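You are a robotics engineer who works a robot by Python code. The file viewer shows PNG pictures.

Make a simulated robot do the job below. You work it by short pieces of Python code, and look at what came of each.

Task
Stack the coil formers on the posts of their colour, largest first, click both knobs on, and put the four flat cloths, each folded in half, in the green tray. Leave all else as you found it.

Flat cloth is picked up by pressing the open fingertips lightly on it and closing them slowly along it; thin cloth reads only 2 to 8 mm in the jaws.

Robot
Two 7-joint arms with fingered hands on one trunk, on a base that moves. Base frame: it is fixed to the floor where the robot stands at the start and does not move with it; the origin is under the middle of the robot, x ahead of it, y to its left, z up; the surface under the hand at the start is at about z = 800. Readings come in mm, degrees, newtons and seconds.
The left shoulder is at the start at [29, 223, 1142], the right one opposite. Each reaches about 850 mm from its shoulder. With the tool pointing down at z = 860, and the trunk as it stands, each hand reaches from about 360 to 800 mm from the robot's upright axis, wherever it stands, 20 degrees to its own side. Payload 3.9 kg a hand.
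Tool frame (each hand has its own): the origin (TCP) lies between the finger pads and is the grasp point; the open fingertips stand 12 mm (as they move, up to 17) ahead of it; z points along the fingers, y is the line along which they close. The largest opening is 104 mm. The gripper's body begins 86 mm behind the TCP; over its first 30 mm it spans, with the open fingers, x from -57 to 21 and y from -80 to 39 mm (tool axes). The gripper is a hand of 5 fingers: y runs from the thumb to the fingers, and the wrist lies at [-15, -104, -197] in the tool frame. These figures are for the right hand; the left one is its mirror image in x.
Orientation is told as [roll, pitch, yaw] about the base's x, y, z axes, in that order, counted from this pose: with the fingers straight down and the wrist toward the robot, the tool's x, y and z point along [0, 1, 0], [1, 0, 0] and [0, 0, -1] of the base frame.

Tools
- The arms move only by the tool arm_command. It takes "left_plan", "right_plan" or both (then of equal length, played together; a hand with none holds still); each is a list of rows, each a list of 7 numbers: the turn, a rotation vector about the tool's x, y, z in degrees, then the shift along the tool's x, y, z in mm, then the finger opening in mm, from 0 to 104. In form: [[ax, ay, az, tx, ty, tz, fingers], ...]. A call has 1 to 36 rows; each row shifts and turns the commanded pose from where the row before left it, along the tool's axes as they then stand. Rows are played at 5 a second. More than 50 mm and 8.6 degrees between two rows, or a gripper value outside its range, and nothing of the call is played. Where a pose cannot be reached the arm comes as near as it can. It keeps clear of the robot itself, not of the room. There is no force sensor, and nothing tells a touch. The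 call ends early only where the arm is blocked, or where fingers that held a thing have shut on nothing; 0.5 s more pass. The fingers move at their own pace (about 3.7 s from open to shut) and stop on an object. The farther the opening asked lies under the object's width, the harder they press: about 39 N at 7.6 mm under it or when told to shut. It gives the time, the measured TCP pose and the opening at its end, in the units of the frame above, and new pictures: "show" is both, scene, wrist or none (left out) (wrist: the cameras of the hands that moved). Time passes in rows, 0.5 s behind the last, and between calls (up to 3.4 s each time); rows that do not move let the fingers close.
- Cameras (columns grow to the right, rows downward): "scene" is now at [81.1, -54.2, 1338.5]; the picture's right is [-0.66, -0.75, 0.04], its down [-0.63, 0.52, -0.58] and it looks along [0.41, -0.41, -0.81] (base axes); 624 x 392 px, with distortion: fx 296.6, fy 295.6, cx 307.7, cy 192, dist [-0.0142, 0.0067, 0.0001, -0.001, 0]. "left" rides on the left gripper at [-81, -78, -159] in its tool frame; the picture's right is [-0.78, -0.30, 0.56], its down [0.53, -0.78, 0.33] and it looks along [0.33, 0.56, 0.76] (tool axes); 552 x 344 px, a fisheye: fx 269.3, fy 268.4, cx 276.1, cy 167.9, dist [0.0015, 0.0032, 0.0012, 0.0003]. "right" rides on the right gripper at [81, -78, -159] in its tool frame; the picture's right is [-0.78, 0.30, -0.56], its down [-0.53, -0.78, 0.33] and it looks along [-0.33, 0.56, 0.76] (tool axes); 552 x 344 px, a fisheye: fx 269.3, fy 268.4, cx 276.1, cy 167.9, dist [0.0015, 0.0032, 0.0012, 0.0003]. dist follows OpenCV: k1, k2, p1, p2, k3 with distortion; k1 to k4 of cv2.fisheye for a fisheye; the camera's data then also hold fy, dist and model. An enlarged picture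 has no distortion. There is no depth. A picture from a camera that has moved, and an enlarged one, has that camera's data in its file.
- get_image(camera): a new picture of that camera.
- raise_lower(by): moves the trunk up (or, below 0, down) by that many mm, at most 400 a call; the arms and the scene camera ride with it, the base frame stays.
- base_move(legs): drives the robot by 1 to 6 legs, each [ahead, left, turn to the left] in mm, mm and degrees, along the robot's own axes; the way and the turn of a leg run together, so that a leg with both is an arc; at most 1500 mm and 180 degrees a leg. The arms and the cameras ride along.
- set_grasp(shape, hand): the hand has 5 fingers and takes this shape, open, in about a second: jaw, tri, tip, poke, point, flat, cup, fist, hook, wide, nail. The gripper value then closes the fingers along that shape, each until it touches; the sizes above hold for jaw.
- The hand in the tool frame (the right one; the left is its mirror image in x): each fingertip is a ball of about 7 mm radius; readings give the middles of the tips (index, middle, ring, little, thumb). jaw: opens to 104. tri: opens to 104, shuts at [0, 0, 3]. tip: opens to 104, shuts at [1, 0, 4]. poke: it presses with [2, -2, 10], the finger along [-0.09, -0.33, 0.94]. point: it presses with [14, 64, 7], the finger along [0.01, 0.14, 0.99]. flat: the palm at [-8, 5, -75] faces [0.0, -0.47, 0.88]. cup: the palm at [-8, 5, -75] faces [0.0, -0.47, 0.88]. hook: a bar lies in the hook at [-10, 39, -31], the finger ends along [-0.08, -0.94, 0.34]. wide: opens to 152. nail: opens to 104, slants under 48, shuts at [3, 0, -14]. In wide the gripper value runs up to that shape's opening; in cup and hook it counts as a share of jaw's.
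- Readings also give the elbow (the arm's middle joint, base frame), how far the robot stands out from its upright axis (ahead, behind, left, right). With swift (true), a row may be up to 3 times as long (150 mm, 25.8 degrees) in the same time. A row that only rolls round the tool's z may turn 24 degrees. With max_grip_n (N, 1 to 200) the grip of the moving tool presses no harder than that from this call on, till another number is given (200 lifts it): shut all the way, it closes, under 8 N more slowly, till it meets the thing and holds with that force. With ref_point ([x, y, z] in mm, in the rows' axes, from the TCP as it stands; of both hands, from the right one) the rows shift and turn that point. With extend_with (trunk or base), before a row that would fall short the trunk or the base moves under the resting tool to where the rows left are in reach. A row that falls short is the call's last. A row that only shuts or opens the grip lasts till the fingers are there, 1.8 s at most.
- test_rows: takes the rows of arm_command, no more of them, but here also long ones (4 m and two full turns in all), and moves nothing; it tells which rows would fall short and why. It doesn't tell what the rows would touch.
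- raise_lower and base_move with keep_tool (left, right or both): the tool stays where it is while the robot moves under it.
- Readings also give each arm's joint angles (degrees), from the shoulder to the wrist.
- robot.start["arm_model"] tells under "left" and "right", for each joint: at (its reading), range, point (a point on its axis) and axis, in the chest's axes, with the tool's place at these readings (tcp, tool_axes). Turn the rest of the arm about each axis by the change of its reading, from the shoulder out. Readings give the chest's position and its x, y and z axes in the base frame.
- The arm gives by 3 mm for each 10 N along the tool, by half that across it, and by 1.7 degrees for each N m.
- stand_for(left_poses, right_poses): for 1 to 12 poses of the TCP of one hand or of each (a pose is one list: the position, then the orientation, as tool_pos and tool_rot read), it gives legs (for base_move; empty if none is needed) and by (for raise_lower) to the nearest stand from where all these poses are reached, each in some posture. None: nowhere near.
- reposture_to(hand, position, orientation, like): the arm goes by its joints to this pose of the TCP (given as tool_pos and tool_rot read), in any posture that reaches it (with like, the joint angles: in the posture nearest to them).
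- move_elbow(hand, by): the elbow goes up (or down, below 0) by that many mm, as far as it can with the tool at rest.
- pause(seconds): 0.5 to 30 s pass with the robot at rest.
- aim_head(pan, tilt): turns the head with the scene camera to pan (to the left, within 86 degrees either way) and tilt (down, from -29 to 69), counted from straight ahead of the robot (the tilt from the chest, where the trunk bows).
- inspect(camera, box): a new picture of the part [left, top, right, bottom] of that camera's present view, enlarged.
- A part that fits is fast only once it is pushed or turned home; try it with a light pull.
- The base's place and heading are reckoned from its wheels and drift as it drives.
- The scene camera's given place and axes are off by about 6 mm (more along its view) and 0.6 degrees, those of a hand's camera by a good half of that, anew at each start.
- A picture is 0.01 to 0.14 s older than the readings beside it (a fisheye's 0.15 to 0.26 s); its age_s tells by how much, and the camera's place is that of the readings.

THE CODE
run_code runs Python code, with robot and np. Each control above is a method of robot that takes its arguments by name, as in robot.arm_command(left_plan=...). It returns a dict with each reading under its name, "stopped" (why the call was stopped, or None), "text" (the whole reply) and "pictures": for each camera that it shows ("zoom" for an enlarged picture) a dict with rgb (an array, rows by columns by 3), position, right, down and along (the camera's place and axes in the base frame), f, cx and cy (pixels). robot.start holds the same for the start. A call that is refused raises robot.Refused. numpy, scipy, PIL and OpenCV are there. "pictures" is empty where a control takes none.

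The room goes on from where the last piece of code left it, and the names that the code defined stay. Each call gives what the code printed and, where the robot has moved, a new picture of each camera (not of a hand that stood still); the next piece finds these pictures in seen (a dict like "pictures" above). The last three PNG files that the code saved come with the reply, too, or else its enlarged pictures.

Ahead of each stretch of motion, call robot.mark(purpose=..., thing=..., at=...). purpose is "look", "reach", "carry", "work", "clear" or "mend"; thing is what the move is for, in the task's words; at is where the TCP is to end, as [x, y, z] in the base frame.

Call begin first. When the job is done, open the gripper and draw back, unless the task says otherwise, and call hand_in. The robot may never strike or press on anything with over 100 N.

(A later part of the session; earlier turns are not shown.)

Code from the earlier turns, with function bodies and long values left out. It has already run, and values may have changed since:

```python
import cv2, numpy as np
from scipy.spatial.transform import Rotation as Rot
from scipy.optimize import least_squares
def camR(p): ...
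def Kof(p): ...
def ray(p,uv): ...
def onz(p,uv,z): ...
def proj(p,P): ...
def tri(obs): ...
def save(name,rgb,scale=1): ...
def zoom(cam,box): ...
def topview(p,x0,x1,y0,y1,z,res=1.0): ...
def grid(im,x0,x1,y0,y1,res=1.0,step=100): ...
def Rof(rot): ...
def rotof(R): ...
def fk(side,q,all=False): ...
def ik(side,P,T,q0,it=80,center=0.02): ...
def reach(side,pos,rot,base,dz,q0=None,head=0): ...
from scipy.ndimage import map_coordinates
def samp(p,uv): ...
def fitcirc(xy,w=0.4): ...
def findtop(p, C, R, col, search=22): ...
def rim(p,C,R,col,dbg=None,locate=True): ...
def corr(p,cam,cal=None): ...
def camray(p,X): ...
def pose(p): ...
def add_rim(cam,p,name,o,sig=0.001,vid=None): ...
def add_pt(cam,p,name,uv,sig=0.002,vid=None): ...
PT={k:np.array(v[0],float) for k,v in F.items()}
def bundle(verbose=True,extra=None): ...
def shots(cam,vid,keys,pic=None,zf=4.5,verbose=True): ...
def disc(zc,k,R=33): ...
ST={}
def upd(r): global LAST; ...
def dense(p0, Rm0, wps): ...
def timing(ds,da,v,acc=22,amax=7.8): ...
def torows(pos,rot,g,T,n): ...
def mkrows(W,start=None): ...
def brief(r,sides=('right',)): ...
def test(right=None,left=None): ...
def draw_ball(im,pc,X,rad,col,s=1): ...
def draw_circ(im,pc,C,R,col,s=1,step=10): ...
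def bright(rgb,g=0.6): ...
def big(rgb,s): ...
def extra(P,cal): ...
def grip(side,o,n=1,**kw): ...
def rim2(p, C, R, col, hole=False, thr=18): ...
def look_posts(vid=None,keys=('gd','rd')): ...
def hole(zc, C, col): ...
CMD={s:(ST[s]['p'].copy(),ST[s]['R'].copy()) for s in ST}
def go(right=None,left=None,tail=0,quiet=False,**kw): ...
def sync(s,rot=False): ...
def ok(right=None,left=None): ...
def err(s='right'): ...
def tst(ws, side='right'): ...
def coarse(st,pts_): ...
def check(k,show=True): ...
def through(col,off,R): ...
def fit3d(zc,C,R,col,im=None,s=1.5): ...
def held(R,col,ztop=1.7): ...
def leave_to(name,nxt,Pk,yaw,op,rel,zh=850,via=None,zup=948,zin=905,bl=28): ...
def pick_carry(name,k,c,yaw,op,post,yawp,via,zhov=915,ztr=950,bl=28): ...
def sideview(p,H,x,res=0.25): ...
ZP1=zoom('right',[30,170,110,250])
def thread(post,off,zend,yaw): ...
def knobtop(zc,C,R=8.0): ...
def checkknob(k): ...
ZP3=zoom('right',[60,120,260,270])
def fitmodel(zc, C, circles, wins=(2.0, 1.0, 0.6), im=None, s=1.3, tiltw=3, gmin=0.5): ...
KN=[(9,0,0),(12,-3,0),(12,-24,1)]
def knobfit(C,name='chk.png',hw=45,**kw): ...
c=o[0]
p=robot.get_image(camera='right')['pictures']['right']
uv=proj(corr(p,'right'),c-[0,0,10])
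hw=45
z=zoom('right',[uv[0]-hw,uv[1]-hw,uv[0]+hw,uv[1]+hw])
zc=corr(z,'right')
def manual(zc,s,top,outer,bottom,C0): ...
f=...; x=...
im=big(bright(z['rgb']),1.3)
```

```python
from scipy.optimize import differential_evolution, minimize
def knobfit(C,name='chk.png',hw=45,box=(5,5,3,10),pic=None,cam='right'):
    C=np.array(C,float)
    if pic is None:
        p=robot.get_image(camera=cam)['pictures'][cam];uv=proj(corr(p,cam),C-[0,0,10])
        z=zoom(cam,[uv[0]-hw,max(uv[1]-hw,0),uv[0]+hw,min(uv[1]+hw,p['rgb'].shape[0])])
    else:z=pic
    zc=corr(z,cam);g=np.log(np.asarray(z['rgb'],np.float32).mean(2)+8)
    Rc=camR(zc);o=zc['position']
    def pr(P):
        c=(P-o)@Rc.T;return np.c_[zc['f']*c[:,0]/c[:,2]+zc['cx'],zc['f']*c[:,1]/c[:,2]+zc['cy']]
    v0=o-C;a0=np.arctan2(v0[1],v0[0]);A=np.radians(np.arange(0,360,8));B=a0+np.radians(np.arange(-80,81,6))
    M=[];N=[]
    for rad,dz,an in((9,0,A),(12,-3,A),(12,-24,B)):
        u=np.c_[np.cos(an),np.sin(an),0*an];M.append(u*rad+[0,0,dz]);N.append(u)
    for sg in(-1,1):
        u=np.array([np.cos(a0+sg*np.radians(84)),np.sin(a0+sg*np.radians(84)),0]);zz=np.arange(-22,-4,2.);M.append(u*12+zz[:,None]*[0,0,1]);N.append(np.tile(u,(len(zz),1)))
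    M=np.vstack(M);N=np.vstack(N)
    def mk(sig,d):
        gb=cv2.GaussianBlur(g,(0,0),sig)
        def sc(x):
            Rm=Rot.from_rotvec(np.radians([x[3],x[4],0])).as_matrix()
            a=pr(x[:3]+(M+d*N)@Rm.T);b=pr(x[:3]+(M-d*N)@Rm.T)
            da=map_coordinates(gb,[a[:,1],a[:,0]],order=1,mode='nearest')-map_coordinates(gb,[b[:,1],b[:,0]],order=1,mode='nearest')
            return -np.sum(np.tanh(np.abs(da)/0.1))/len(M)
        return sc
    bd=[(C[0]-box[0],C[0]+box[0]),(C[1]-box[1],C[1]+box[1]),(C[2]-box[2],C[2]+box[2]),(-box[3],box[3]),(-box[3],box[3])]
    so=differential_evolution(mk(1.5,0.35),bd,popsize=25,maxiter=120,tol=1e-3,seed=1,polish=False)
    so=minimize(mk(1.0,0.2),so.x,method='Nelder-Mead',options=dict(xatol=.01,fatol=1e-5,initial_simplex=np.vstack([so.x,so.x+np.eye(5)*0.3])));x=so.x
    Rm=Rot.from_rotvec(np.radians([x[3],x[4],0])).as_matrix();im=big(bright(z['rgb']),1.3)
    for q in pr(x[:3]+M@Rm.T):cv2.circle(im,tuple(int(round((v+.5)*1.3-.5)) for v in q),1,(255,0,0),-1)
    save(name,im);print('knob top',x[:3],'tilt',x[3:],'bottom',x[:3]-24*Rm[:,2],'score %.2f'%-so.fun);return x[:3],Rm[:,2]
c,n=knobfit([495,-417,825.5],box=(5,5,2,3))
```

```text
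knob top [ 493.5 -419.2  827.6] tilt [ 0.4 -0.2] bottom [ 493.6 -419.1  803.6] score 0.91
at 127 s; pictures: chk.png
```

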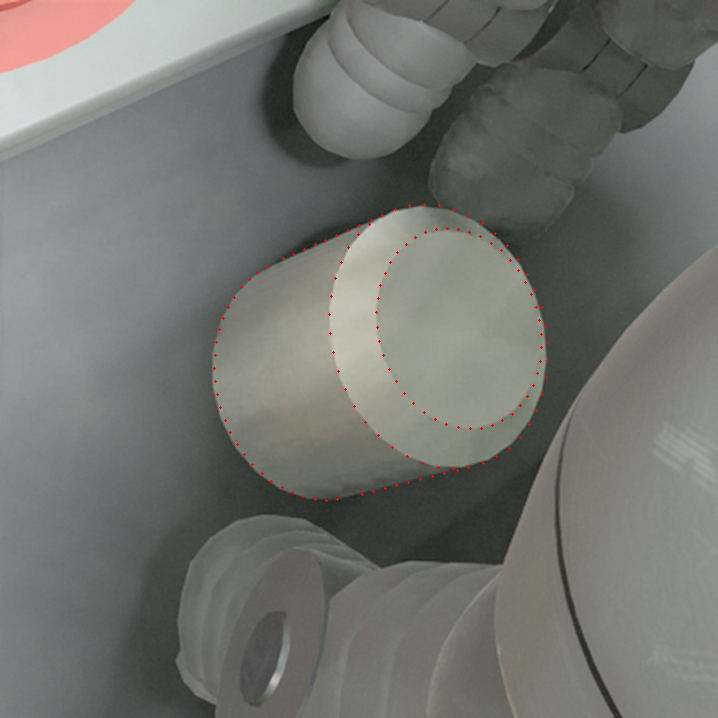

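```python
cam=corr(robot.get_image(camera='right')['pictures']['right'],'right')['position']
c2=cam+(c-cam)*(cam[2]-825.5)/(cam[2]-c[2]);print(c2)
e=err()
r=go(right=[([c2[0]-e[0],c2[1]-e[1],819.5],[0,0,-55],35,10)])
r=grip('right',0,max_grip_n=7)
c,n=knobfit(c2,'held.png',box=(5,5,3,10))
```

```text
[ 493.3 -420.8  825.5]
right err [ 0.5  0.5 -0.4] rows 1 t 128.0 stopped: None
  right [493.3, -420.8, 819.1] [0.3, 0.1, -54.9] open 33.8 q [45.7, 49.6, -67.7, 79.3, 25.9, -71.6, 95.5] elbow [158.0, -461.0, 1118.0] 
   tips [[8.2, 24.9, 3.4], [-8.9, 24.9, 4.0], [-25.6, -6.8, -54.7], [-35.4, -7.8, -61.6], [-0.4, -25.4, 3.5]]
  !! ["right joints allow a turn about the tool's z of: [80.0, -60.0]"]
t 129.6 stopped: None
  right [493.2, -420.6, 819.0] [0.2, 0.1, -54.9] open 17.0 q [45.6, 49.6, -67.7, 79.3, 25.9, -71.6, 95.5] elbow [158.0, -461.0, 1118.0] 
   tips [[7.7, 14.6, 4.4], [-7.4, 14.3, 4.3], [-25.0, -6.9, -59.2], [-36.1, -7.6, -65.6], [0.5, -17.0, 3.1]]
  !! ["right joints allow a turn about the tool's z of: [80.0, -60.0]"]
knob top [ 494.  -420.   826.7] tilt [-0.8  2.3] bottom [ 493.1 -420.3  802.7] score 0.81
at 130 s; pictures: scene, right, held.png
```

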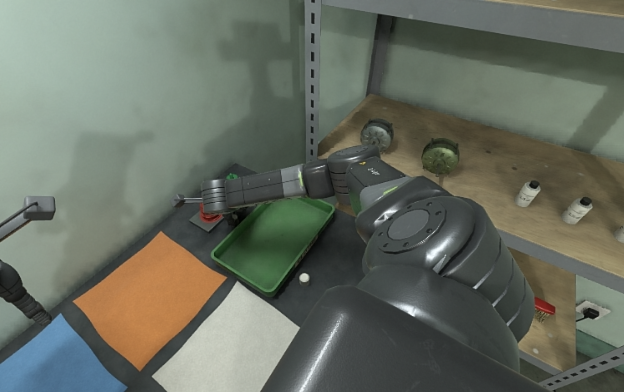

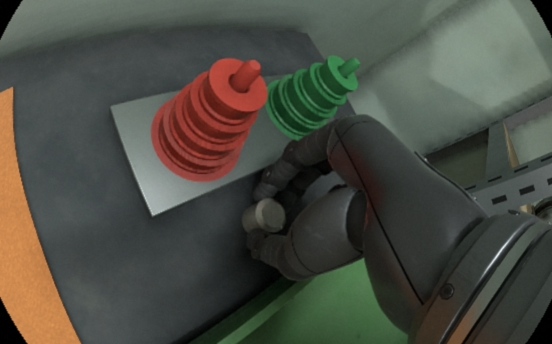

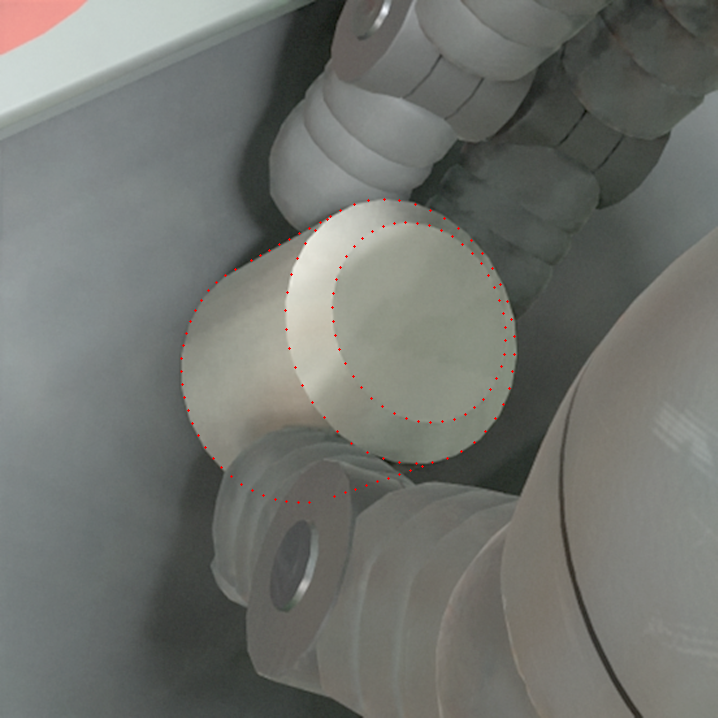

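```python
ZP4=zoom('right',[215,35,285,105]);ZP5=zoom('right',[320,35,380,95])
def tipfit(zc,C):
    o=fitmodel(zc,C,[(3,0,0)],wins=(1.0,0.5),tiltw=100);return o
T=np.array([565.6,-402.6]);P=CMD['right'][0]
robot.mark(purpose='carry',thing='knob',at=[565.6,-402.6,920])
r=go(right=[([P[0],P[1],935],[0,0,-55],0,30,25),([T[0]-.6,T[1]-.4,936],[0,0,-55],0,30,14),([T[0]-.6,T[1]-.4,920],[0,0,-55],0,12)],tail=1)
c,n=knobfit(ST['right']['p']+[0.5,0,7],'held.png',box=(4,4,3,8))
z=zoom('right',[170,165,320,290]);zc=corr(z,'right');im=big(bright(z['rgb']),1.5)
for h in(877,884,891):draw_circ(im,zc,[*T,h],5,(255,255,0),1.5,20)
draw_circ(im,zc,[*T,877],17,(255,255,0),1.5);draw_circ(im,zc,[*T,813],34,(255,255,0),1.5)
save('a.png',im)
ims=[]
for z in(ZP1,ZP3,ZP4):
    zc=corr(z,'right');im=big(bright(z['rgb']),2);draw_circ(im,zc,[*T,894],3,(255,255,0),2,30);draw_circ(im,zc,[*T,877],6.5,(0,255,255),2,30);u=proj(zc,[*T,888])*2
    ims.append(cv2.getRectSubPix(im,(400,400),(float(u[0]),float(u[1]))))
save('b.png',np.hstack(ims))
```

```text
right err [ 0.2  0.5 -0.2] rows 9 t 131.7 stopped: None
  right [565.2, -402.5, 919.8] [0.0, -0.1, -54.9] open 16.8 q [58.8, 43.2, -64.4, 72.7, 30.8, -80.9, 84.4] elbow [210.0, -435.0, 1147.0] 
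   tips [[7.9, 15.1, 4.6], [-7.4, 14.3, 4.3], [-25.2, -3.6, -66.7], [-37.0, -5.0, -70.7], [0.5, -17.0, 3.1]]
  !! ["right joints allow a turn about the tool's z of: [60.0, -120.0]"]
knob top [ 566.3 -401.6  927.5] tilt [-2.1  4.3] bottom [ 564.5 -402.5  903.6] score 0.74
at 132 s; pictures: scene, right, held.png, a.png, b.png
```

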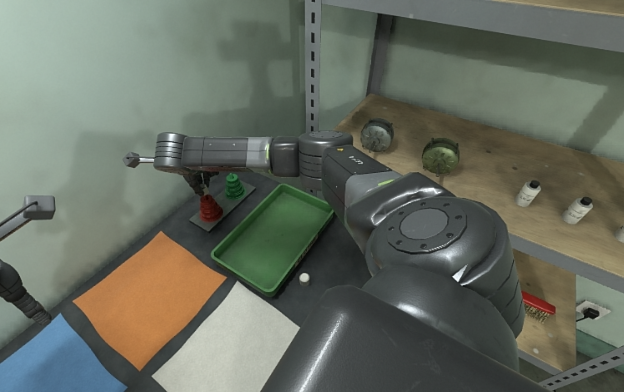

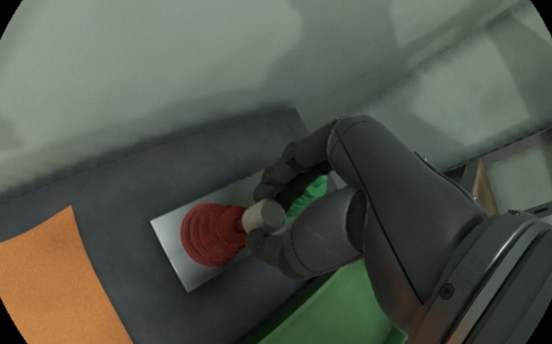

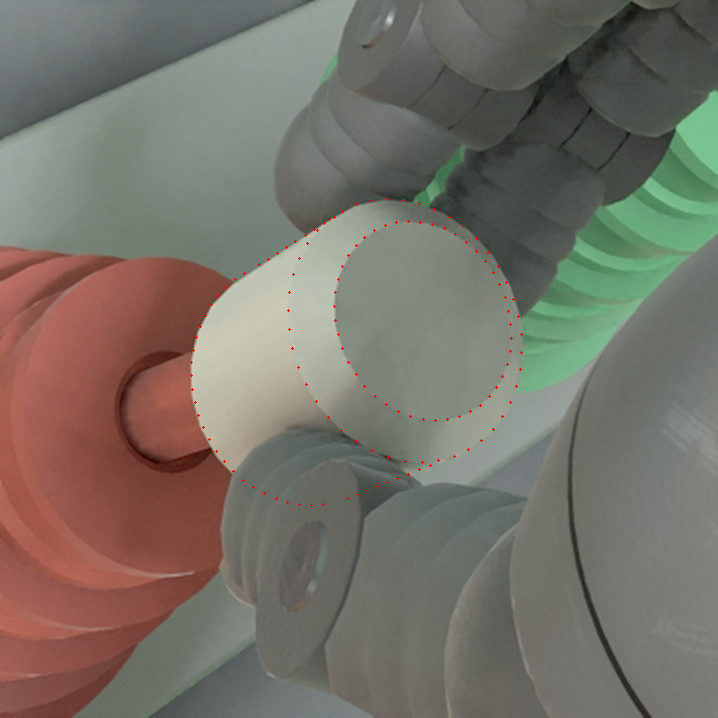

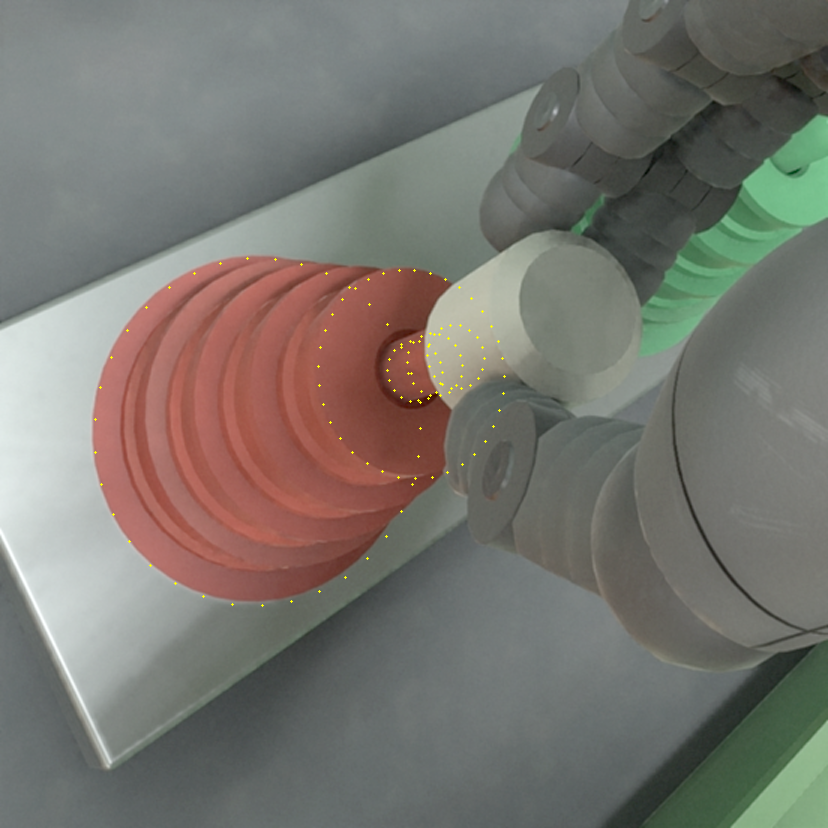

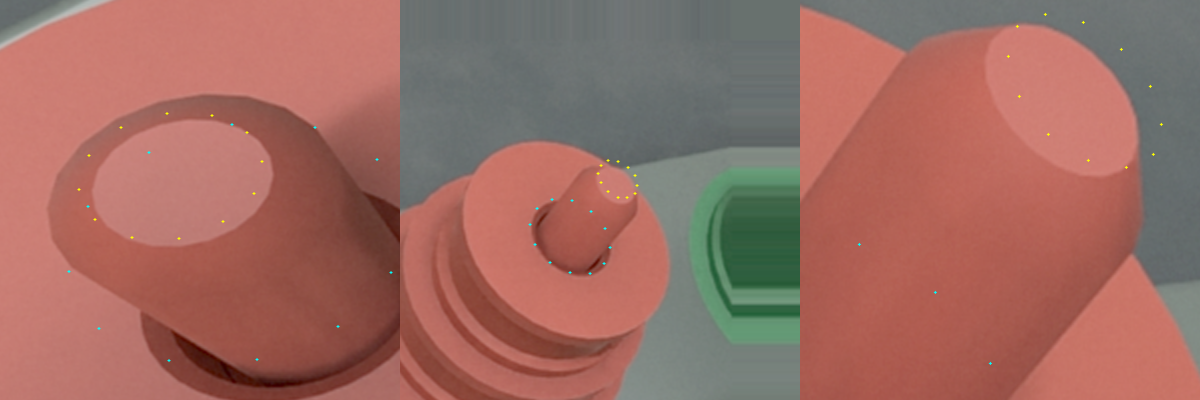

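```python
def knob_in_tool(c,n,bias=1.3):
    cam=corr(robot.get_image(camera='right')['pictures']['right'],'right')['position']
    c=cam+(c-cam)*(1+bias/(cam[2]-c[2]));Rm=ST['right']['R']
    return Rm.T@(c-24*n-ST['right']['p']),Rm.T@n
kb,kn=knob_in_tool(c,n);print(kb,kn*100)
def upright(Rm,kn):
    n=Rm@kn;ax=np.cross(n,[0,0,1.]);return Rot.from_rotvec(ax/np.linalg.norm(ax)*np.arcsin(np.linalg.norm(ax))).as_matrix()@Rm
RK=upright(CMD['right'][1],kn);print(rotof(RK))
T=np.array([565.5,-402.6]);e=err()
def tcp_for(zb): return np.array([*T,zb])-RK@kb-e
robot.mark(purpose='work',thing='knob',at=list(tcp_for(878)))
r=go(right=[(tcp_for(896),RK,0,4),(tcp_for(885),RK,0,3)])
c,n=knobfit(np.array([*T,910.3]),'held.png',box=(4,4,4,8))
```

```text
[-1.3  0.2 17.5] [  8.3   1.4 -99.6]
[  4.8  -0.8 -55. ]
right err [ 0.5  0.4 -0.4] rows 6 t 133.3 stopped: None
  right [565.4, -402.4, 902.3] [5.0, -0.7, -54.9] open 16.8 q [55.9, 45.3, -64.9, 74.6, 29.7, -74.9, 89.4] elbow [197.0, -444.0, 1141.0] 
   tips [[7.9, 15.1, 4.6], [-7.4, 14.3, 4.3], [-25.2, -3.6, -66.7], [-37.0, -5.0, -70.7], [0.5, -17.0, 3.1]]
  !! ["right joints allow a turn about the tool's z of: [60.0, -60.0]"]
knob top [ 566.  -401.7  910.4] tilt [-0.6  0.3] bottom [ 565.8 -401.9  886.4] score 0.80
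at 133 s; pictures: scene, right, held.png
```

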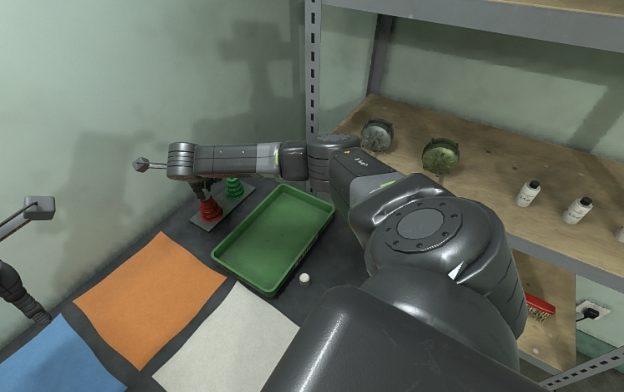

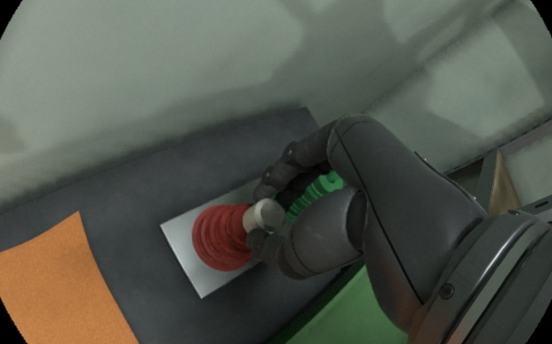

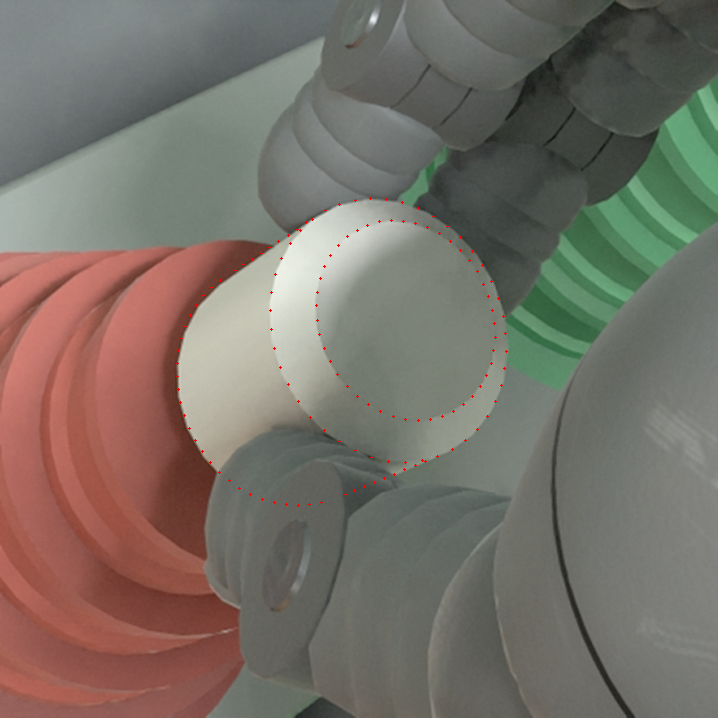

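```python
robot.mark(purpose='work',thing='knob',at=[float(v) for v in tcp_for(877)])
r=go(right=[(tcp_for(876),RK,0,2.5)],max_grip_n=25)
c,n=knobfit(np.array([*T,904.5]),'held.png',box=(4,4,6,8))
print('knob top over TCP',c[2]-ST['right']['p'][2])
save('b.png',bright(zoom('scene',[175,165,245,225])['rgb']),1.4)
save('c.png',bright(zoom('left',[490,20,552,100])['rgb']),1.4)
```

```text
right err [0.9 0.3 1.3] rows 4 t 134.3 stopped: None
  right [565.8, -402.5, 895.0] [5.0, -0.8, -54.9] open 14.1 q [55.3, 44.8, -65.0, 73.6, 29.2, -73.8, 89.6] elbow [197.0, -441.0, 1137.0] 
   tips [[7.6, 13.5, 4.4], [-9.5, 14.7, 4.0], [-24.8, -5.1, -64.6], [-37.3, -5.2, -70.3], [0.2, -14.4, 1.5]]
  !! ["right joints allow a turn about the tool's z of: [60.0, -60.0]"]
knob top [ 566.1 -403.4  904.6] tilt [ 2.8 -0.3] bottom [ 566.2 -402.2  880.6] score 0.80
knob top over TCP 9.5665975912857
at 134 s; pictures: scene, right, held.png, b.png, c.png
```

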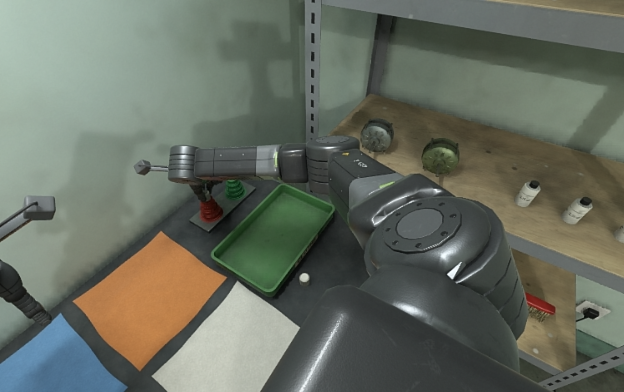

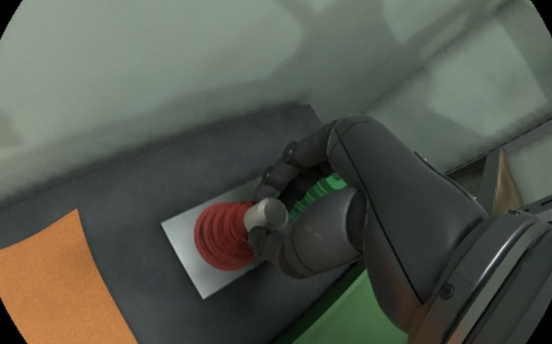

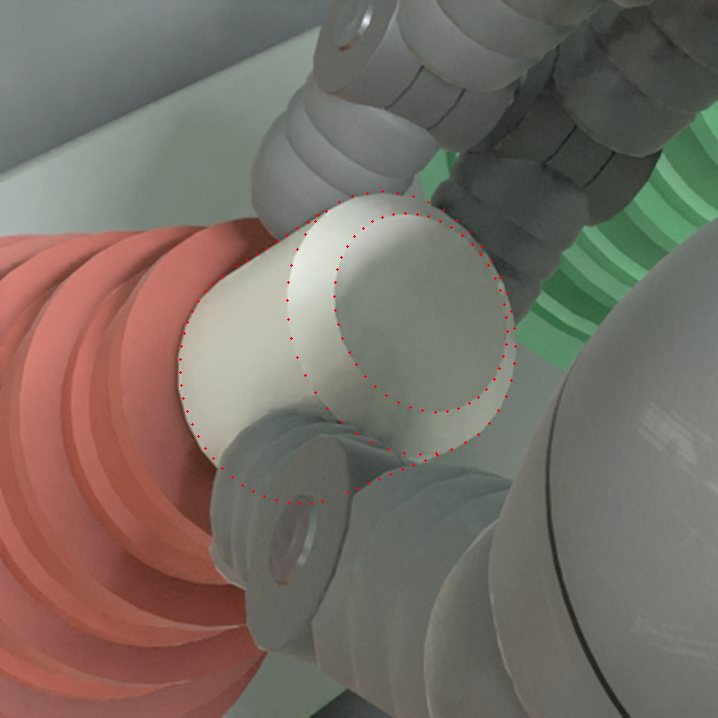

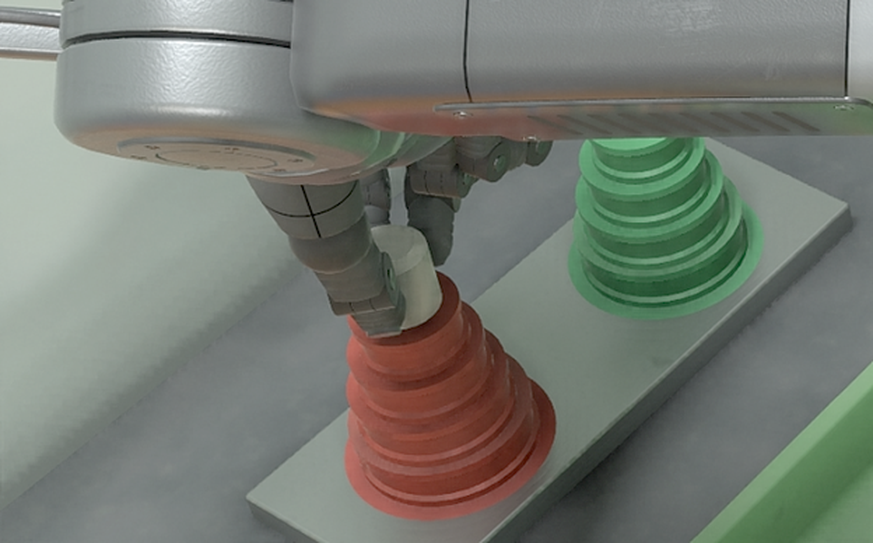

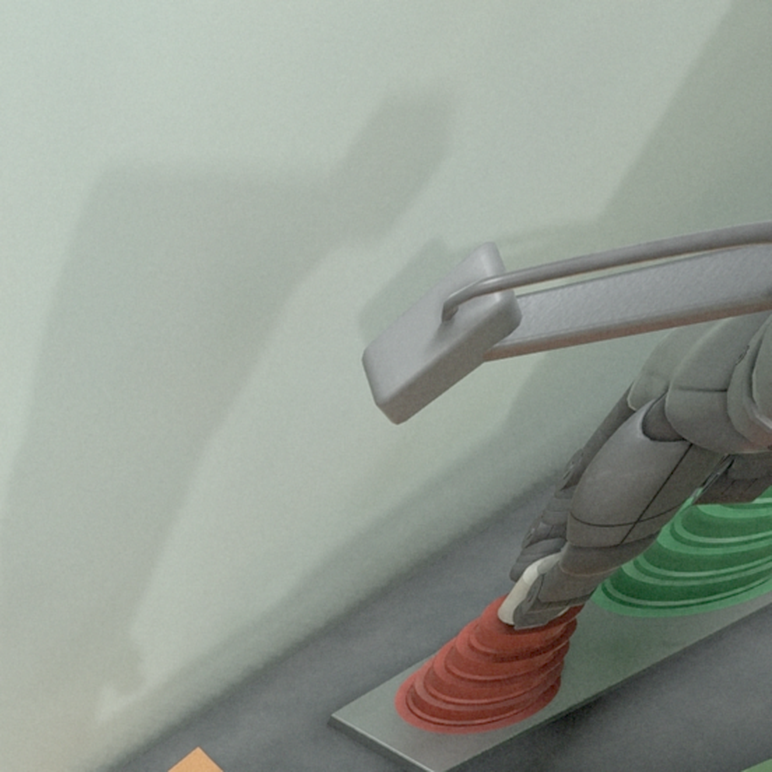

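```python
r=go(right=[(tcp_for(868),RK,0,2.5)])
c,n=knobfit(np.array([*T,903]),'held.png',box=(4,4,5,8))
print('knob top over TCP',c[2]-ST['right']['p'][2])
save('b.png',bright(zoom('scene',[185,180,235,222])['rgb']),1.4)
```

```text
right err [1.3 0.1 8. ] rows 4 t 135.3 stopped: None
  right [566.2, -402.7, 893.7] [5.3, -1.1, -54.9] open 14.3 q [55.0, 44.5, -64.9, 73.0, 28.7, -73.2, 89.7] elbow [198.0, -440.0, 1136.0] 
   tips [[7.6, 13.5, 4.4], [-9.5, 14.7, 4.0], [-24.8, -5.1, -64.6], [-37.3, -5.2, -70.3], [0.2, -14.4, 1.5]]
  !! ["right joints allow a turn about the tool's z of: [60.0, -60.0]"]
knob top [ 566.4 -403.3  903.2] tilt [ 2.7 -1.1] bottom [ 566.9 -402.2  879.3] score 0.77
knob top over TCP 9.548346219204518
at 135 s; pictures: scene, held.png, b.png
```

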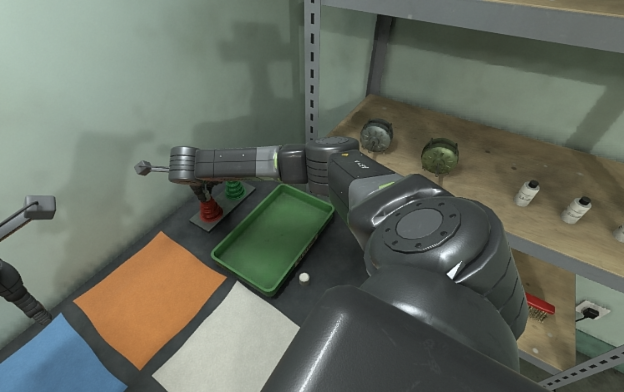

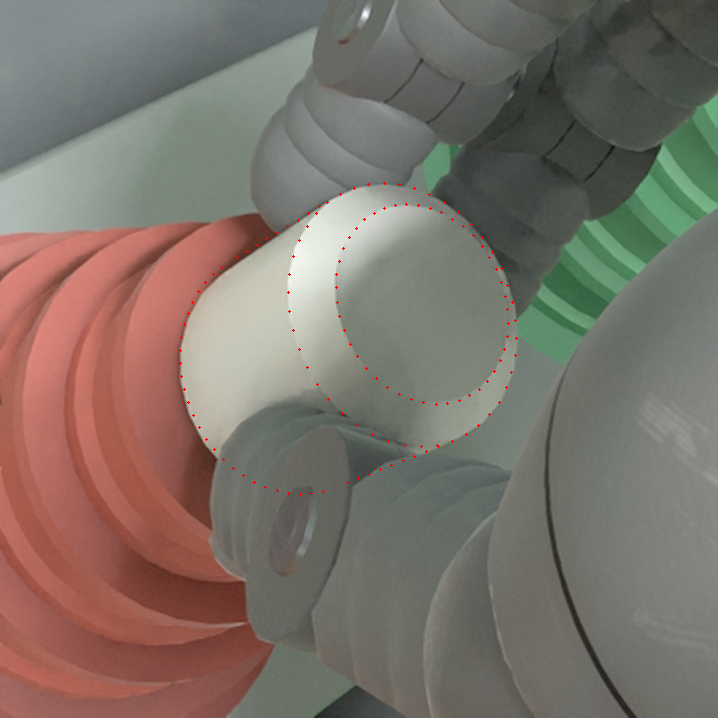

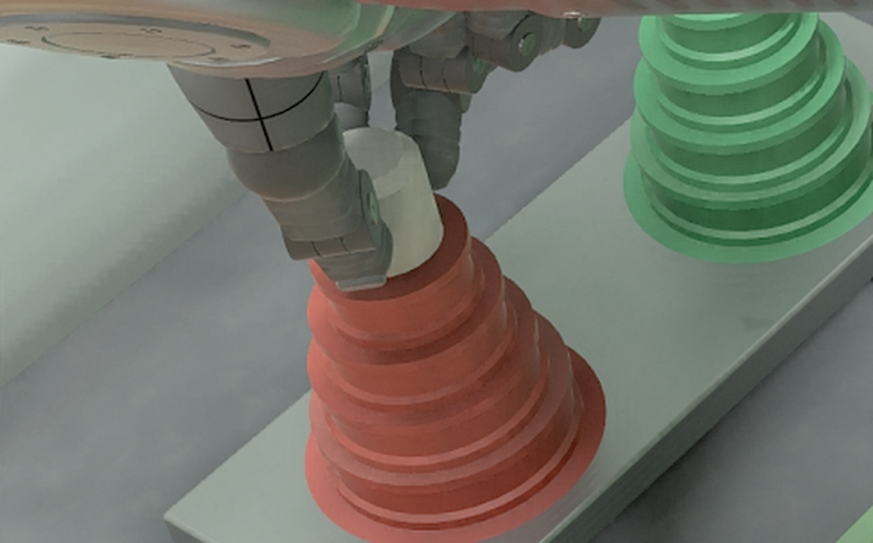

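```python
r=go(right=[(tcp_for(861.5),RK,0,2.5)])
c,n=knobfit(np.array([*T,902.5]),'held.png',box=(4,4,5,8))
print('knob top over TCP',c[2]-ST['right']['p'][2])
save('b.png',bright(zoom('scene',[185,180,235,222])['rgb']),1.4)
```

```text
right err [ 1.   0.3 11.9] rows 3 t 136.4 stopped: None
  right [565.9, -402.5, 891.1] [5.4, -1.2, -54.9] open 15.3 q [54.7, 44.2, -64.8, 72.5, 28.4, -72.7, 89.8] elbow [198.0, -439.0, 1134.0] 
   tips [[9.9, 11.8, 3.1], [-9.9, 14.7, 3.7], [-24.8, -5.1, -64.6], [-37.3, -5.2, -70.3], [0.2, -14.4, 1.5]]
  !! ["right joints allow a turn about the tool's z of: [60.0, -60.0]"]
knob top [ 566.  -403.6  901.9] tilt [ 2.2 -0.3] bottom [ 566.2 -402.7  877.9] score 0.79
knob top over TCP 10.758587841678604
at 136 s; pictures: scene, held.png, b.png
```

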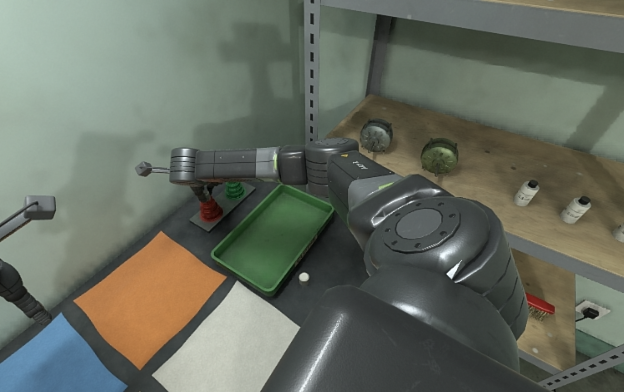

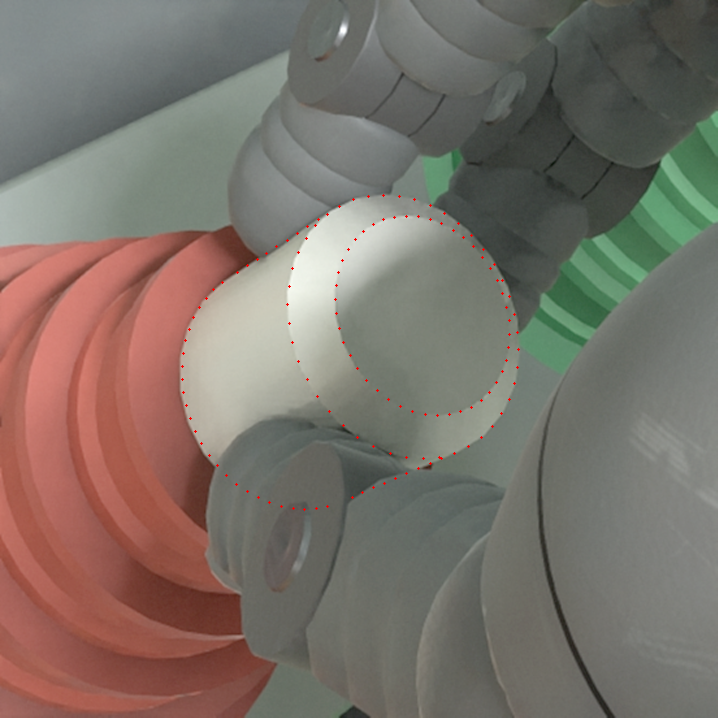

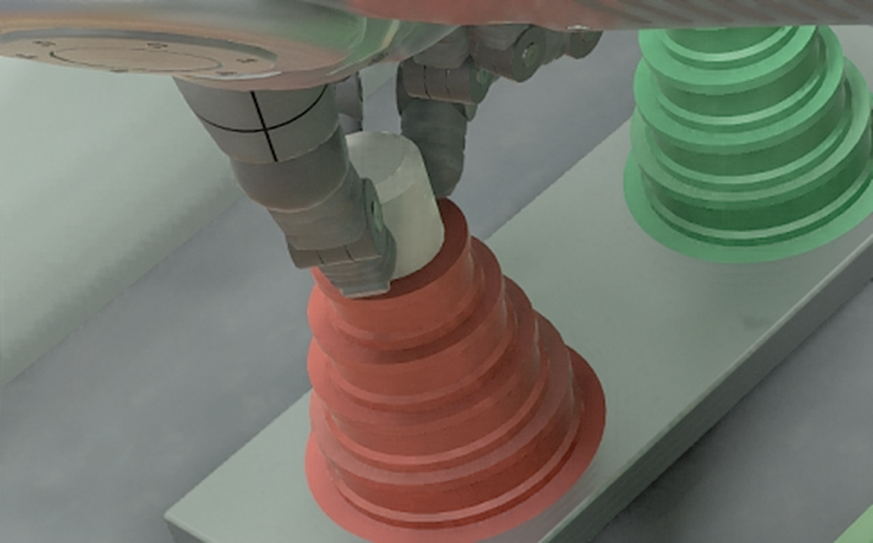

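```python
P=CMD['right'][0].copy();P[2]=897.2
r=go(right=[(P,RK,0,6)],tail=1)
c,n=knobfit(np.array([*T,904]),'held.png',box=(4,4,5,8))
print('knob top over TCP',c[2]-ST['right']['p'][2])
save('b.png',bright(zoom('scene',[185,180,235,222])['rgb']),1.4)
```

```text
right err [ 0.6  0.5 -4.6] rows 5 t 137.6 stopped: None
  right [565.5, -402.3, 892.6] [4.8, -0.6, -54.8] open 14.1 q [54.9, 44.7, -64.5, 73.9, 28.9, -74.2, 89.5] elbow [197.0, -441.0, 1136.0] 
   tips [[10.4, 11.6, 3.8], [-9.9, 14.7, 3.7], [-24.8, -5.1, -64.6], [-37.3, -5.2, -70.3], [0.2, -14.4, 1.5]]
  !! ["right joints allow a turn about the tool's z of: [60.0, -60.0]"]
knob top [ 566. -403.  903.] tilt [1.9 0.3] bottom [ 565.8 -402.2  879. ] score 0.77
knob top over TCP 10.379085964287583
at 138 s; pictures: scene, held.png, b.png
```

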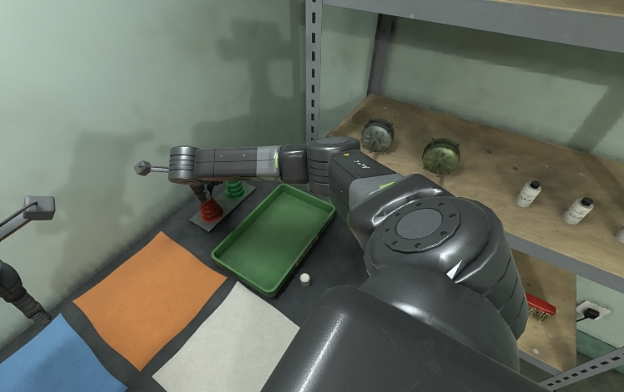

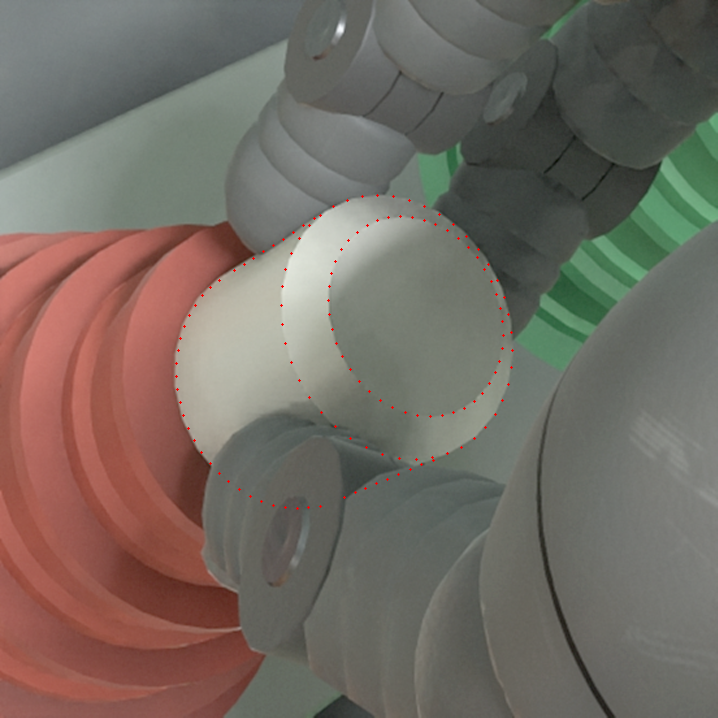

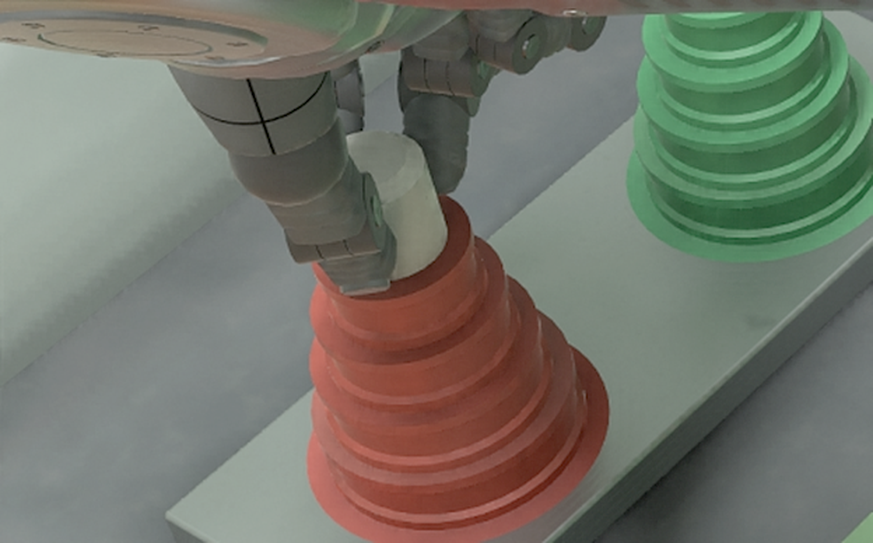

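```python
print(knobtop(corr(zoom('scene',[255,245,359,310]),'scene'),PT['knob_near']))
P=CMD['right'][0].copy();P[2]=893;Pk=PT['knob_near']
w=[([P[0],P[1],950],[0,0,-55],38,30,25),([330,-385,935],[0,0,-70],38,48,60),([Pk[0],Pk[1],905],[0,0,-79],38,45,28),([Pk[0],Pk[1],858],[0,0,-79],38,22)]
if ok(right=w+[([Pk[0],Pk[1],819],[0,0,-79],38,22)]):
    robot.mark(purpose='clear',thing='knob',at=[P[0],P[1],950])
    r=go(right=[(P,RK,38,6)],tail=3)
    robot.mark(purpose='reach',thing='knob',at=[Pk[0],Pk[1],819])
    r=go(right=w,tail=1)
    c,n=knobfit(Pk+[0,0,1],box=(6,6,3,2))
    save('b.png',bright(zoom('scene',[180,165,264,235])['rgb'],.8),1.4)
```

```text
(array([ 218. , -370. ,  824.5]), np.float64(8.860901540172076), np.float64(0.038360929301629376))
right err [1.1 0.  0.3] rows 4 t 138.9 stopped: None
  right [566.0, -402.8, 893.3] [5.0, -0.7, -54.9] open 37.6 q [54.9, 44.6, -64.4, 73.4, 28.9, -73.9, 89.4] elbow [197.0, -441.0, 1136.0] 
   tips [[9.6, 26.0, 3.6], [-8.4, 26.0, 3.5], [-24.9, -7.4, -58.0], [-36.7, -8.6, -64.4], [0.0, -27.6, 3.1]]
  !! ["right joints allow a turn about the tool's z of: [60.0, -60.0]"]
right err [ 0.  -0.1 -0.8] rows 14 t 142.0 stopped: None
  right [218.0, -370.2, 857.2] [0.2, 0.2, -78.8] open 38.6 q [26.1, 70.1, -72.3, 132.7, 23.8, -103.9, 145.5] elbow [53.0, -525.0, 1156.0] 
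   tips [[9.6, 26.0, 3.6], [-8.4, 26.0, 3.5], [-25.0, -7.2, -54.5], [-36.5, -7.5, -61.7], [0.2, -27.3, 2.7]]
  !! ["right joints allow a turn about the tool's z of: [30.0, -210.0]"]
knob top [ 218.7 -368.7  824.4] tilt [ 1.2 -0.4] bottom [ 218.8 -368.2  800.4] score 0.86
at 142 s; pictures: scene, right, chk.png, b.png
```

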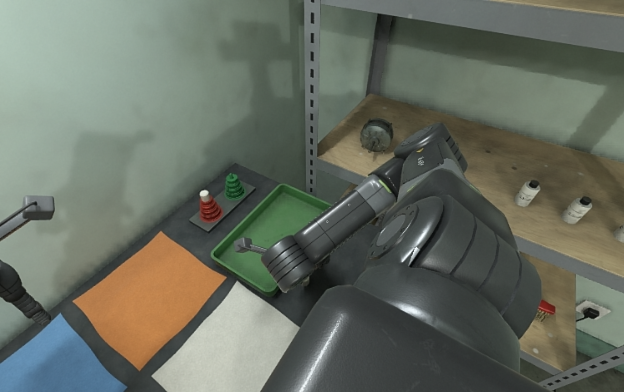

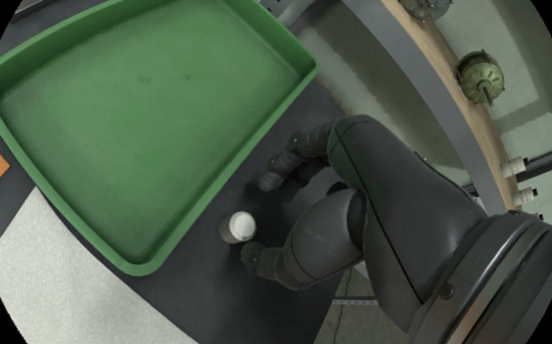

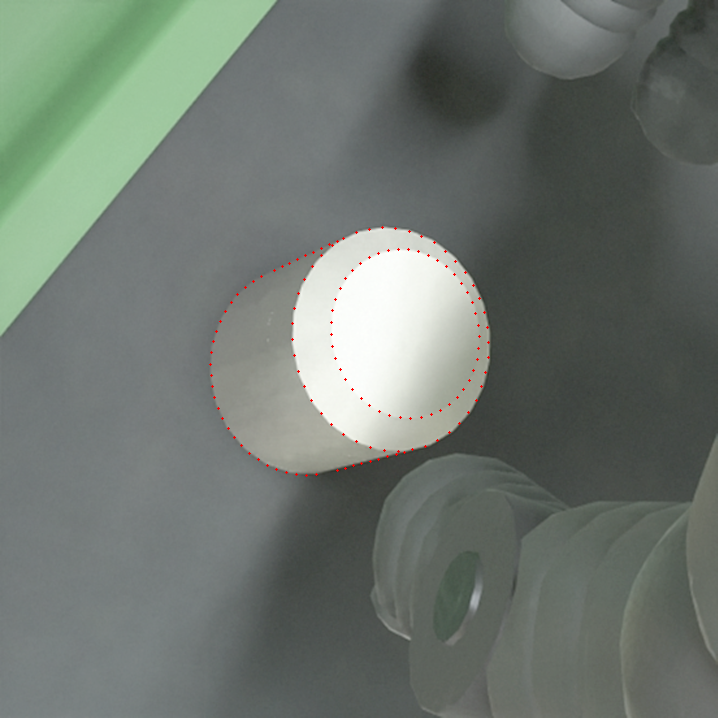

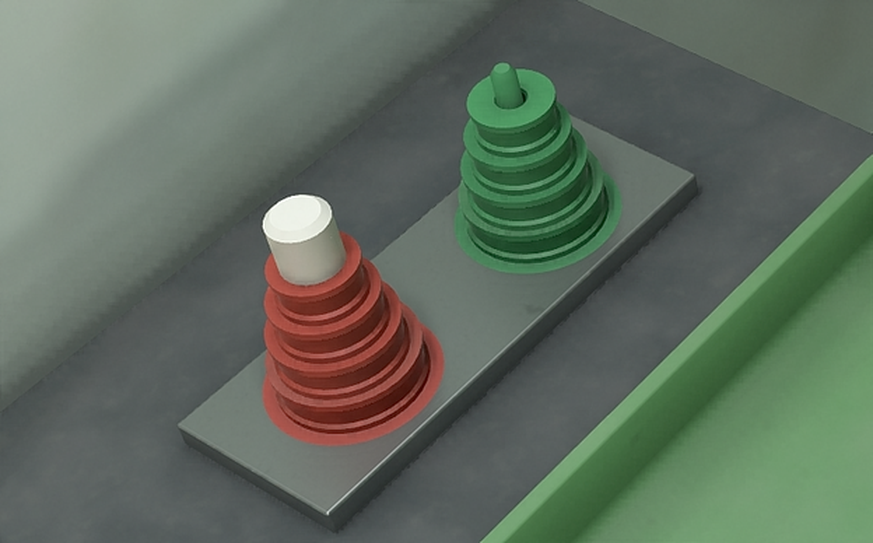

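```python
e=err();c2=np.array([218.3,-369.3,823.6])
r=go(right=[([c2[0]-e[0],c2[1]-e[1],818.6],[0,0,-79],35,15)])
r=grip('right',0,max_grip_n=7)
c,n=knobfit(c2+[0,0,1.3],'chk.png',box=(4,4,3,8))
kb,kn=knob_in_tool(c,n);print(kb,kn*100)
if 14<r['right_opening']<21 and abs(kn[2])>0.992:
    T=np.array([564.5,-507.2]);P=CMD['right'][0]
    RK=upright(Rof([0,0,-52]),kn);Q=np.array([*T,902.5])-RK@kb-[0.5,0.2,-0.3]
    w=[([P[0],P[1],900],[0,0,-79],0,32,30),([340,-430,935],[0,0,-68],0,48,60),([Q[0],Q[1],942],RK,0,45,18),(Q,RK,0,14)]
    if ok(right=w):
        robot.mark(purpose='carry',thing='knob',at=[float(v) for v in Q])
        r=go(right=w,tail=1)
        c,n=knobfit(ST['right']['p']+[0,0,7],'held.png',box=(4,4,3,8));look_posts()
        z=zoom('right',[170,165,320,290]);zc=corr(z,'right');im=big(bright(z['rgb']),1.5)
        for h in(876.5,884):draw_circ(im,zc,[*T,h],5,(255,255,0),1.5,20)
        draw_circ(im,zc,[*T,876.5],17,(255,255,0),1.5);draw_circ(im,zc,[*T,813],34,(255,255,0),1.5);save('a.png',im)
```

```text
right err [ 0.4  0.1 -0.5] rows 4 t 143.2 stopped: None
  right [218.7, -369.1, 818.1] [0.2, 0.2, -78.8] open 35.5 q [23.3, 66.5, -74.0, 126.4, 19.7, -100.3, 146.2] elbow [55.0, -516.0, 1136.0] 
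   tips [[8.1, 24.6, 3.7], [-9.3, 24.0, 3.7], [-25.0, -7.2, -54.5], [-36.2, -8.7, -62.5], [-0.1, -24.6, 2.6]]
  !! ["right joints allow a turn about the tool's z of: [40.0, -110.0]"]
t 145.8 stopped: None
  right [218.7, -369.2, 818.0] [0.2, 0.2, -78.8] open 17.2 q [23.3, 66.5, -74.0, 126.4, 19.7, -100.3, 146.2] elbow [55.0, -516.0, 1136.0] 
   tips [[9.2, 15.0, 4.5], [-8.5, 14.3, 3.7], [-25.1, -6.3, -63.7], [-36.8, -5.3, -70.2], [1.4, -17.8, 3.9]]
  !! ["right joints allow a turn about the tool's z of: [40.0, -110.0]"]
knob top [ 218.5 -367.5  826.9] tilt [ 0.3 -2.2] bottom [ 219.4 -367.3  802.9] score 0.84
[ 0.3 -1.  16.4] [ -3.6  -0.6 -99.9]
right err [ 1.2 -0.3 -0.5] rows 15 t 149.5 stopped: None
  right [566.1, -508.4, 918.7] [-2.1, 0.4, -51.9] open 17.4 q [59.6, 48.2, -62.7, 60.6, 36.0, -69.0, 68.5] elbow [195.0, -456.0, 1160.0] 
   tips [[8.9, 12.6, 3.6], [-8.9, 14.6, 3.9], [-25.3, -4.2, -66.2], [-36.8, -5.3, -70.2], [1.4, -17.8, 3.9]]
  !! ["right joints allow a turn about the tool's z of: [50.0, -80.0]"]
knob top [ 565.4 -507.1  927.3] tilt [ 1.5 -0.1] bottom [ 565.5 -506.5  903.3] score 0.81
gd (array([ 565.4, -506.4,  814. ]), np.float64(33.79822480330346), np.float64(0.03576145026645605), 62)
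rd (array([ 566.1, -402.9,  814. ]), np.float64(33.723741524386355), np.float64(0.026930920141893466), 90)
at 150 s; pictures: scene, right, chk.png, held.png, a.png
```

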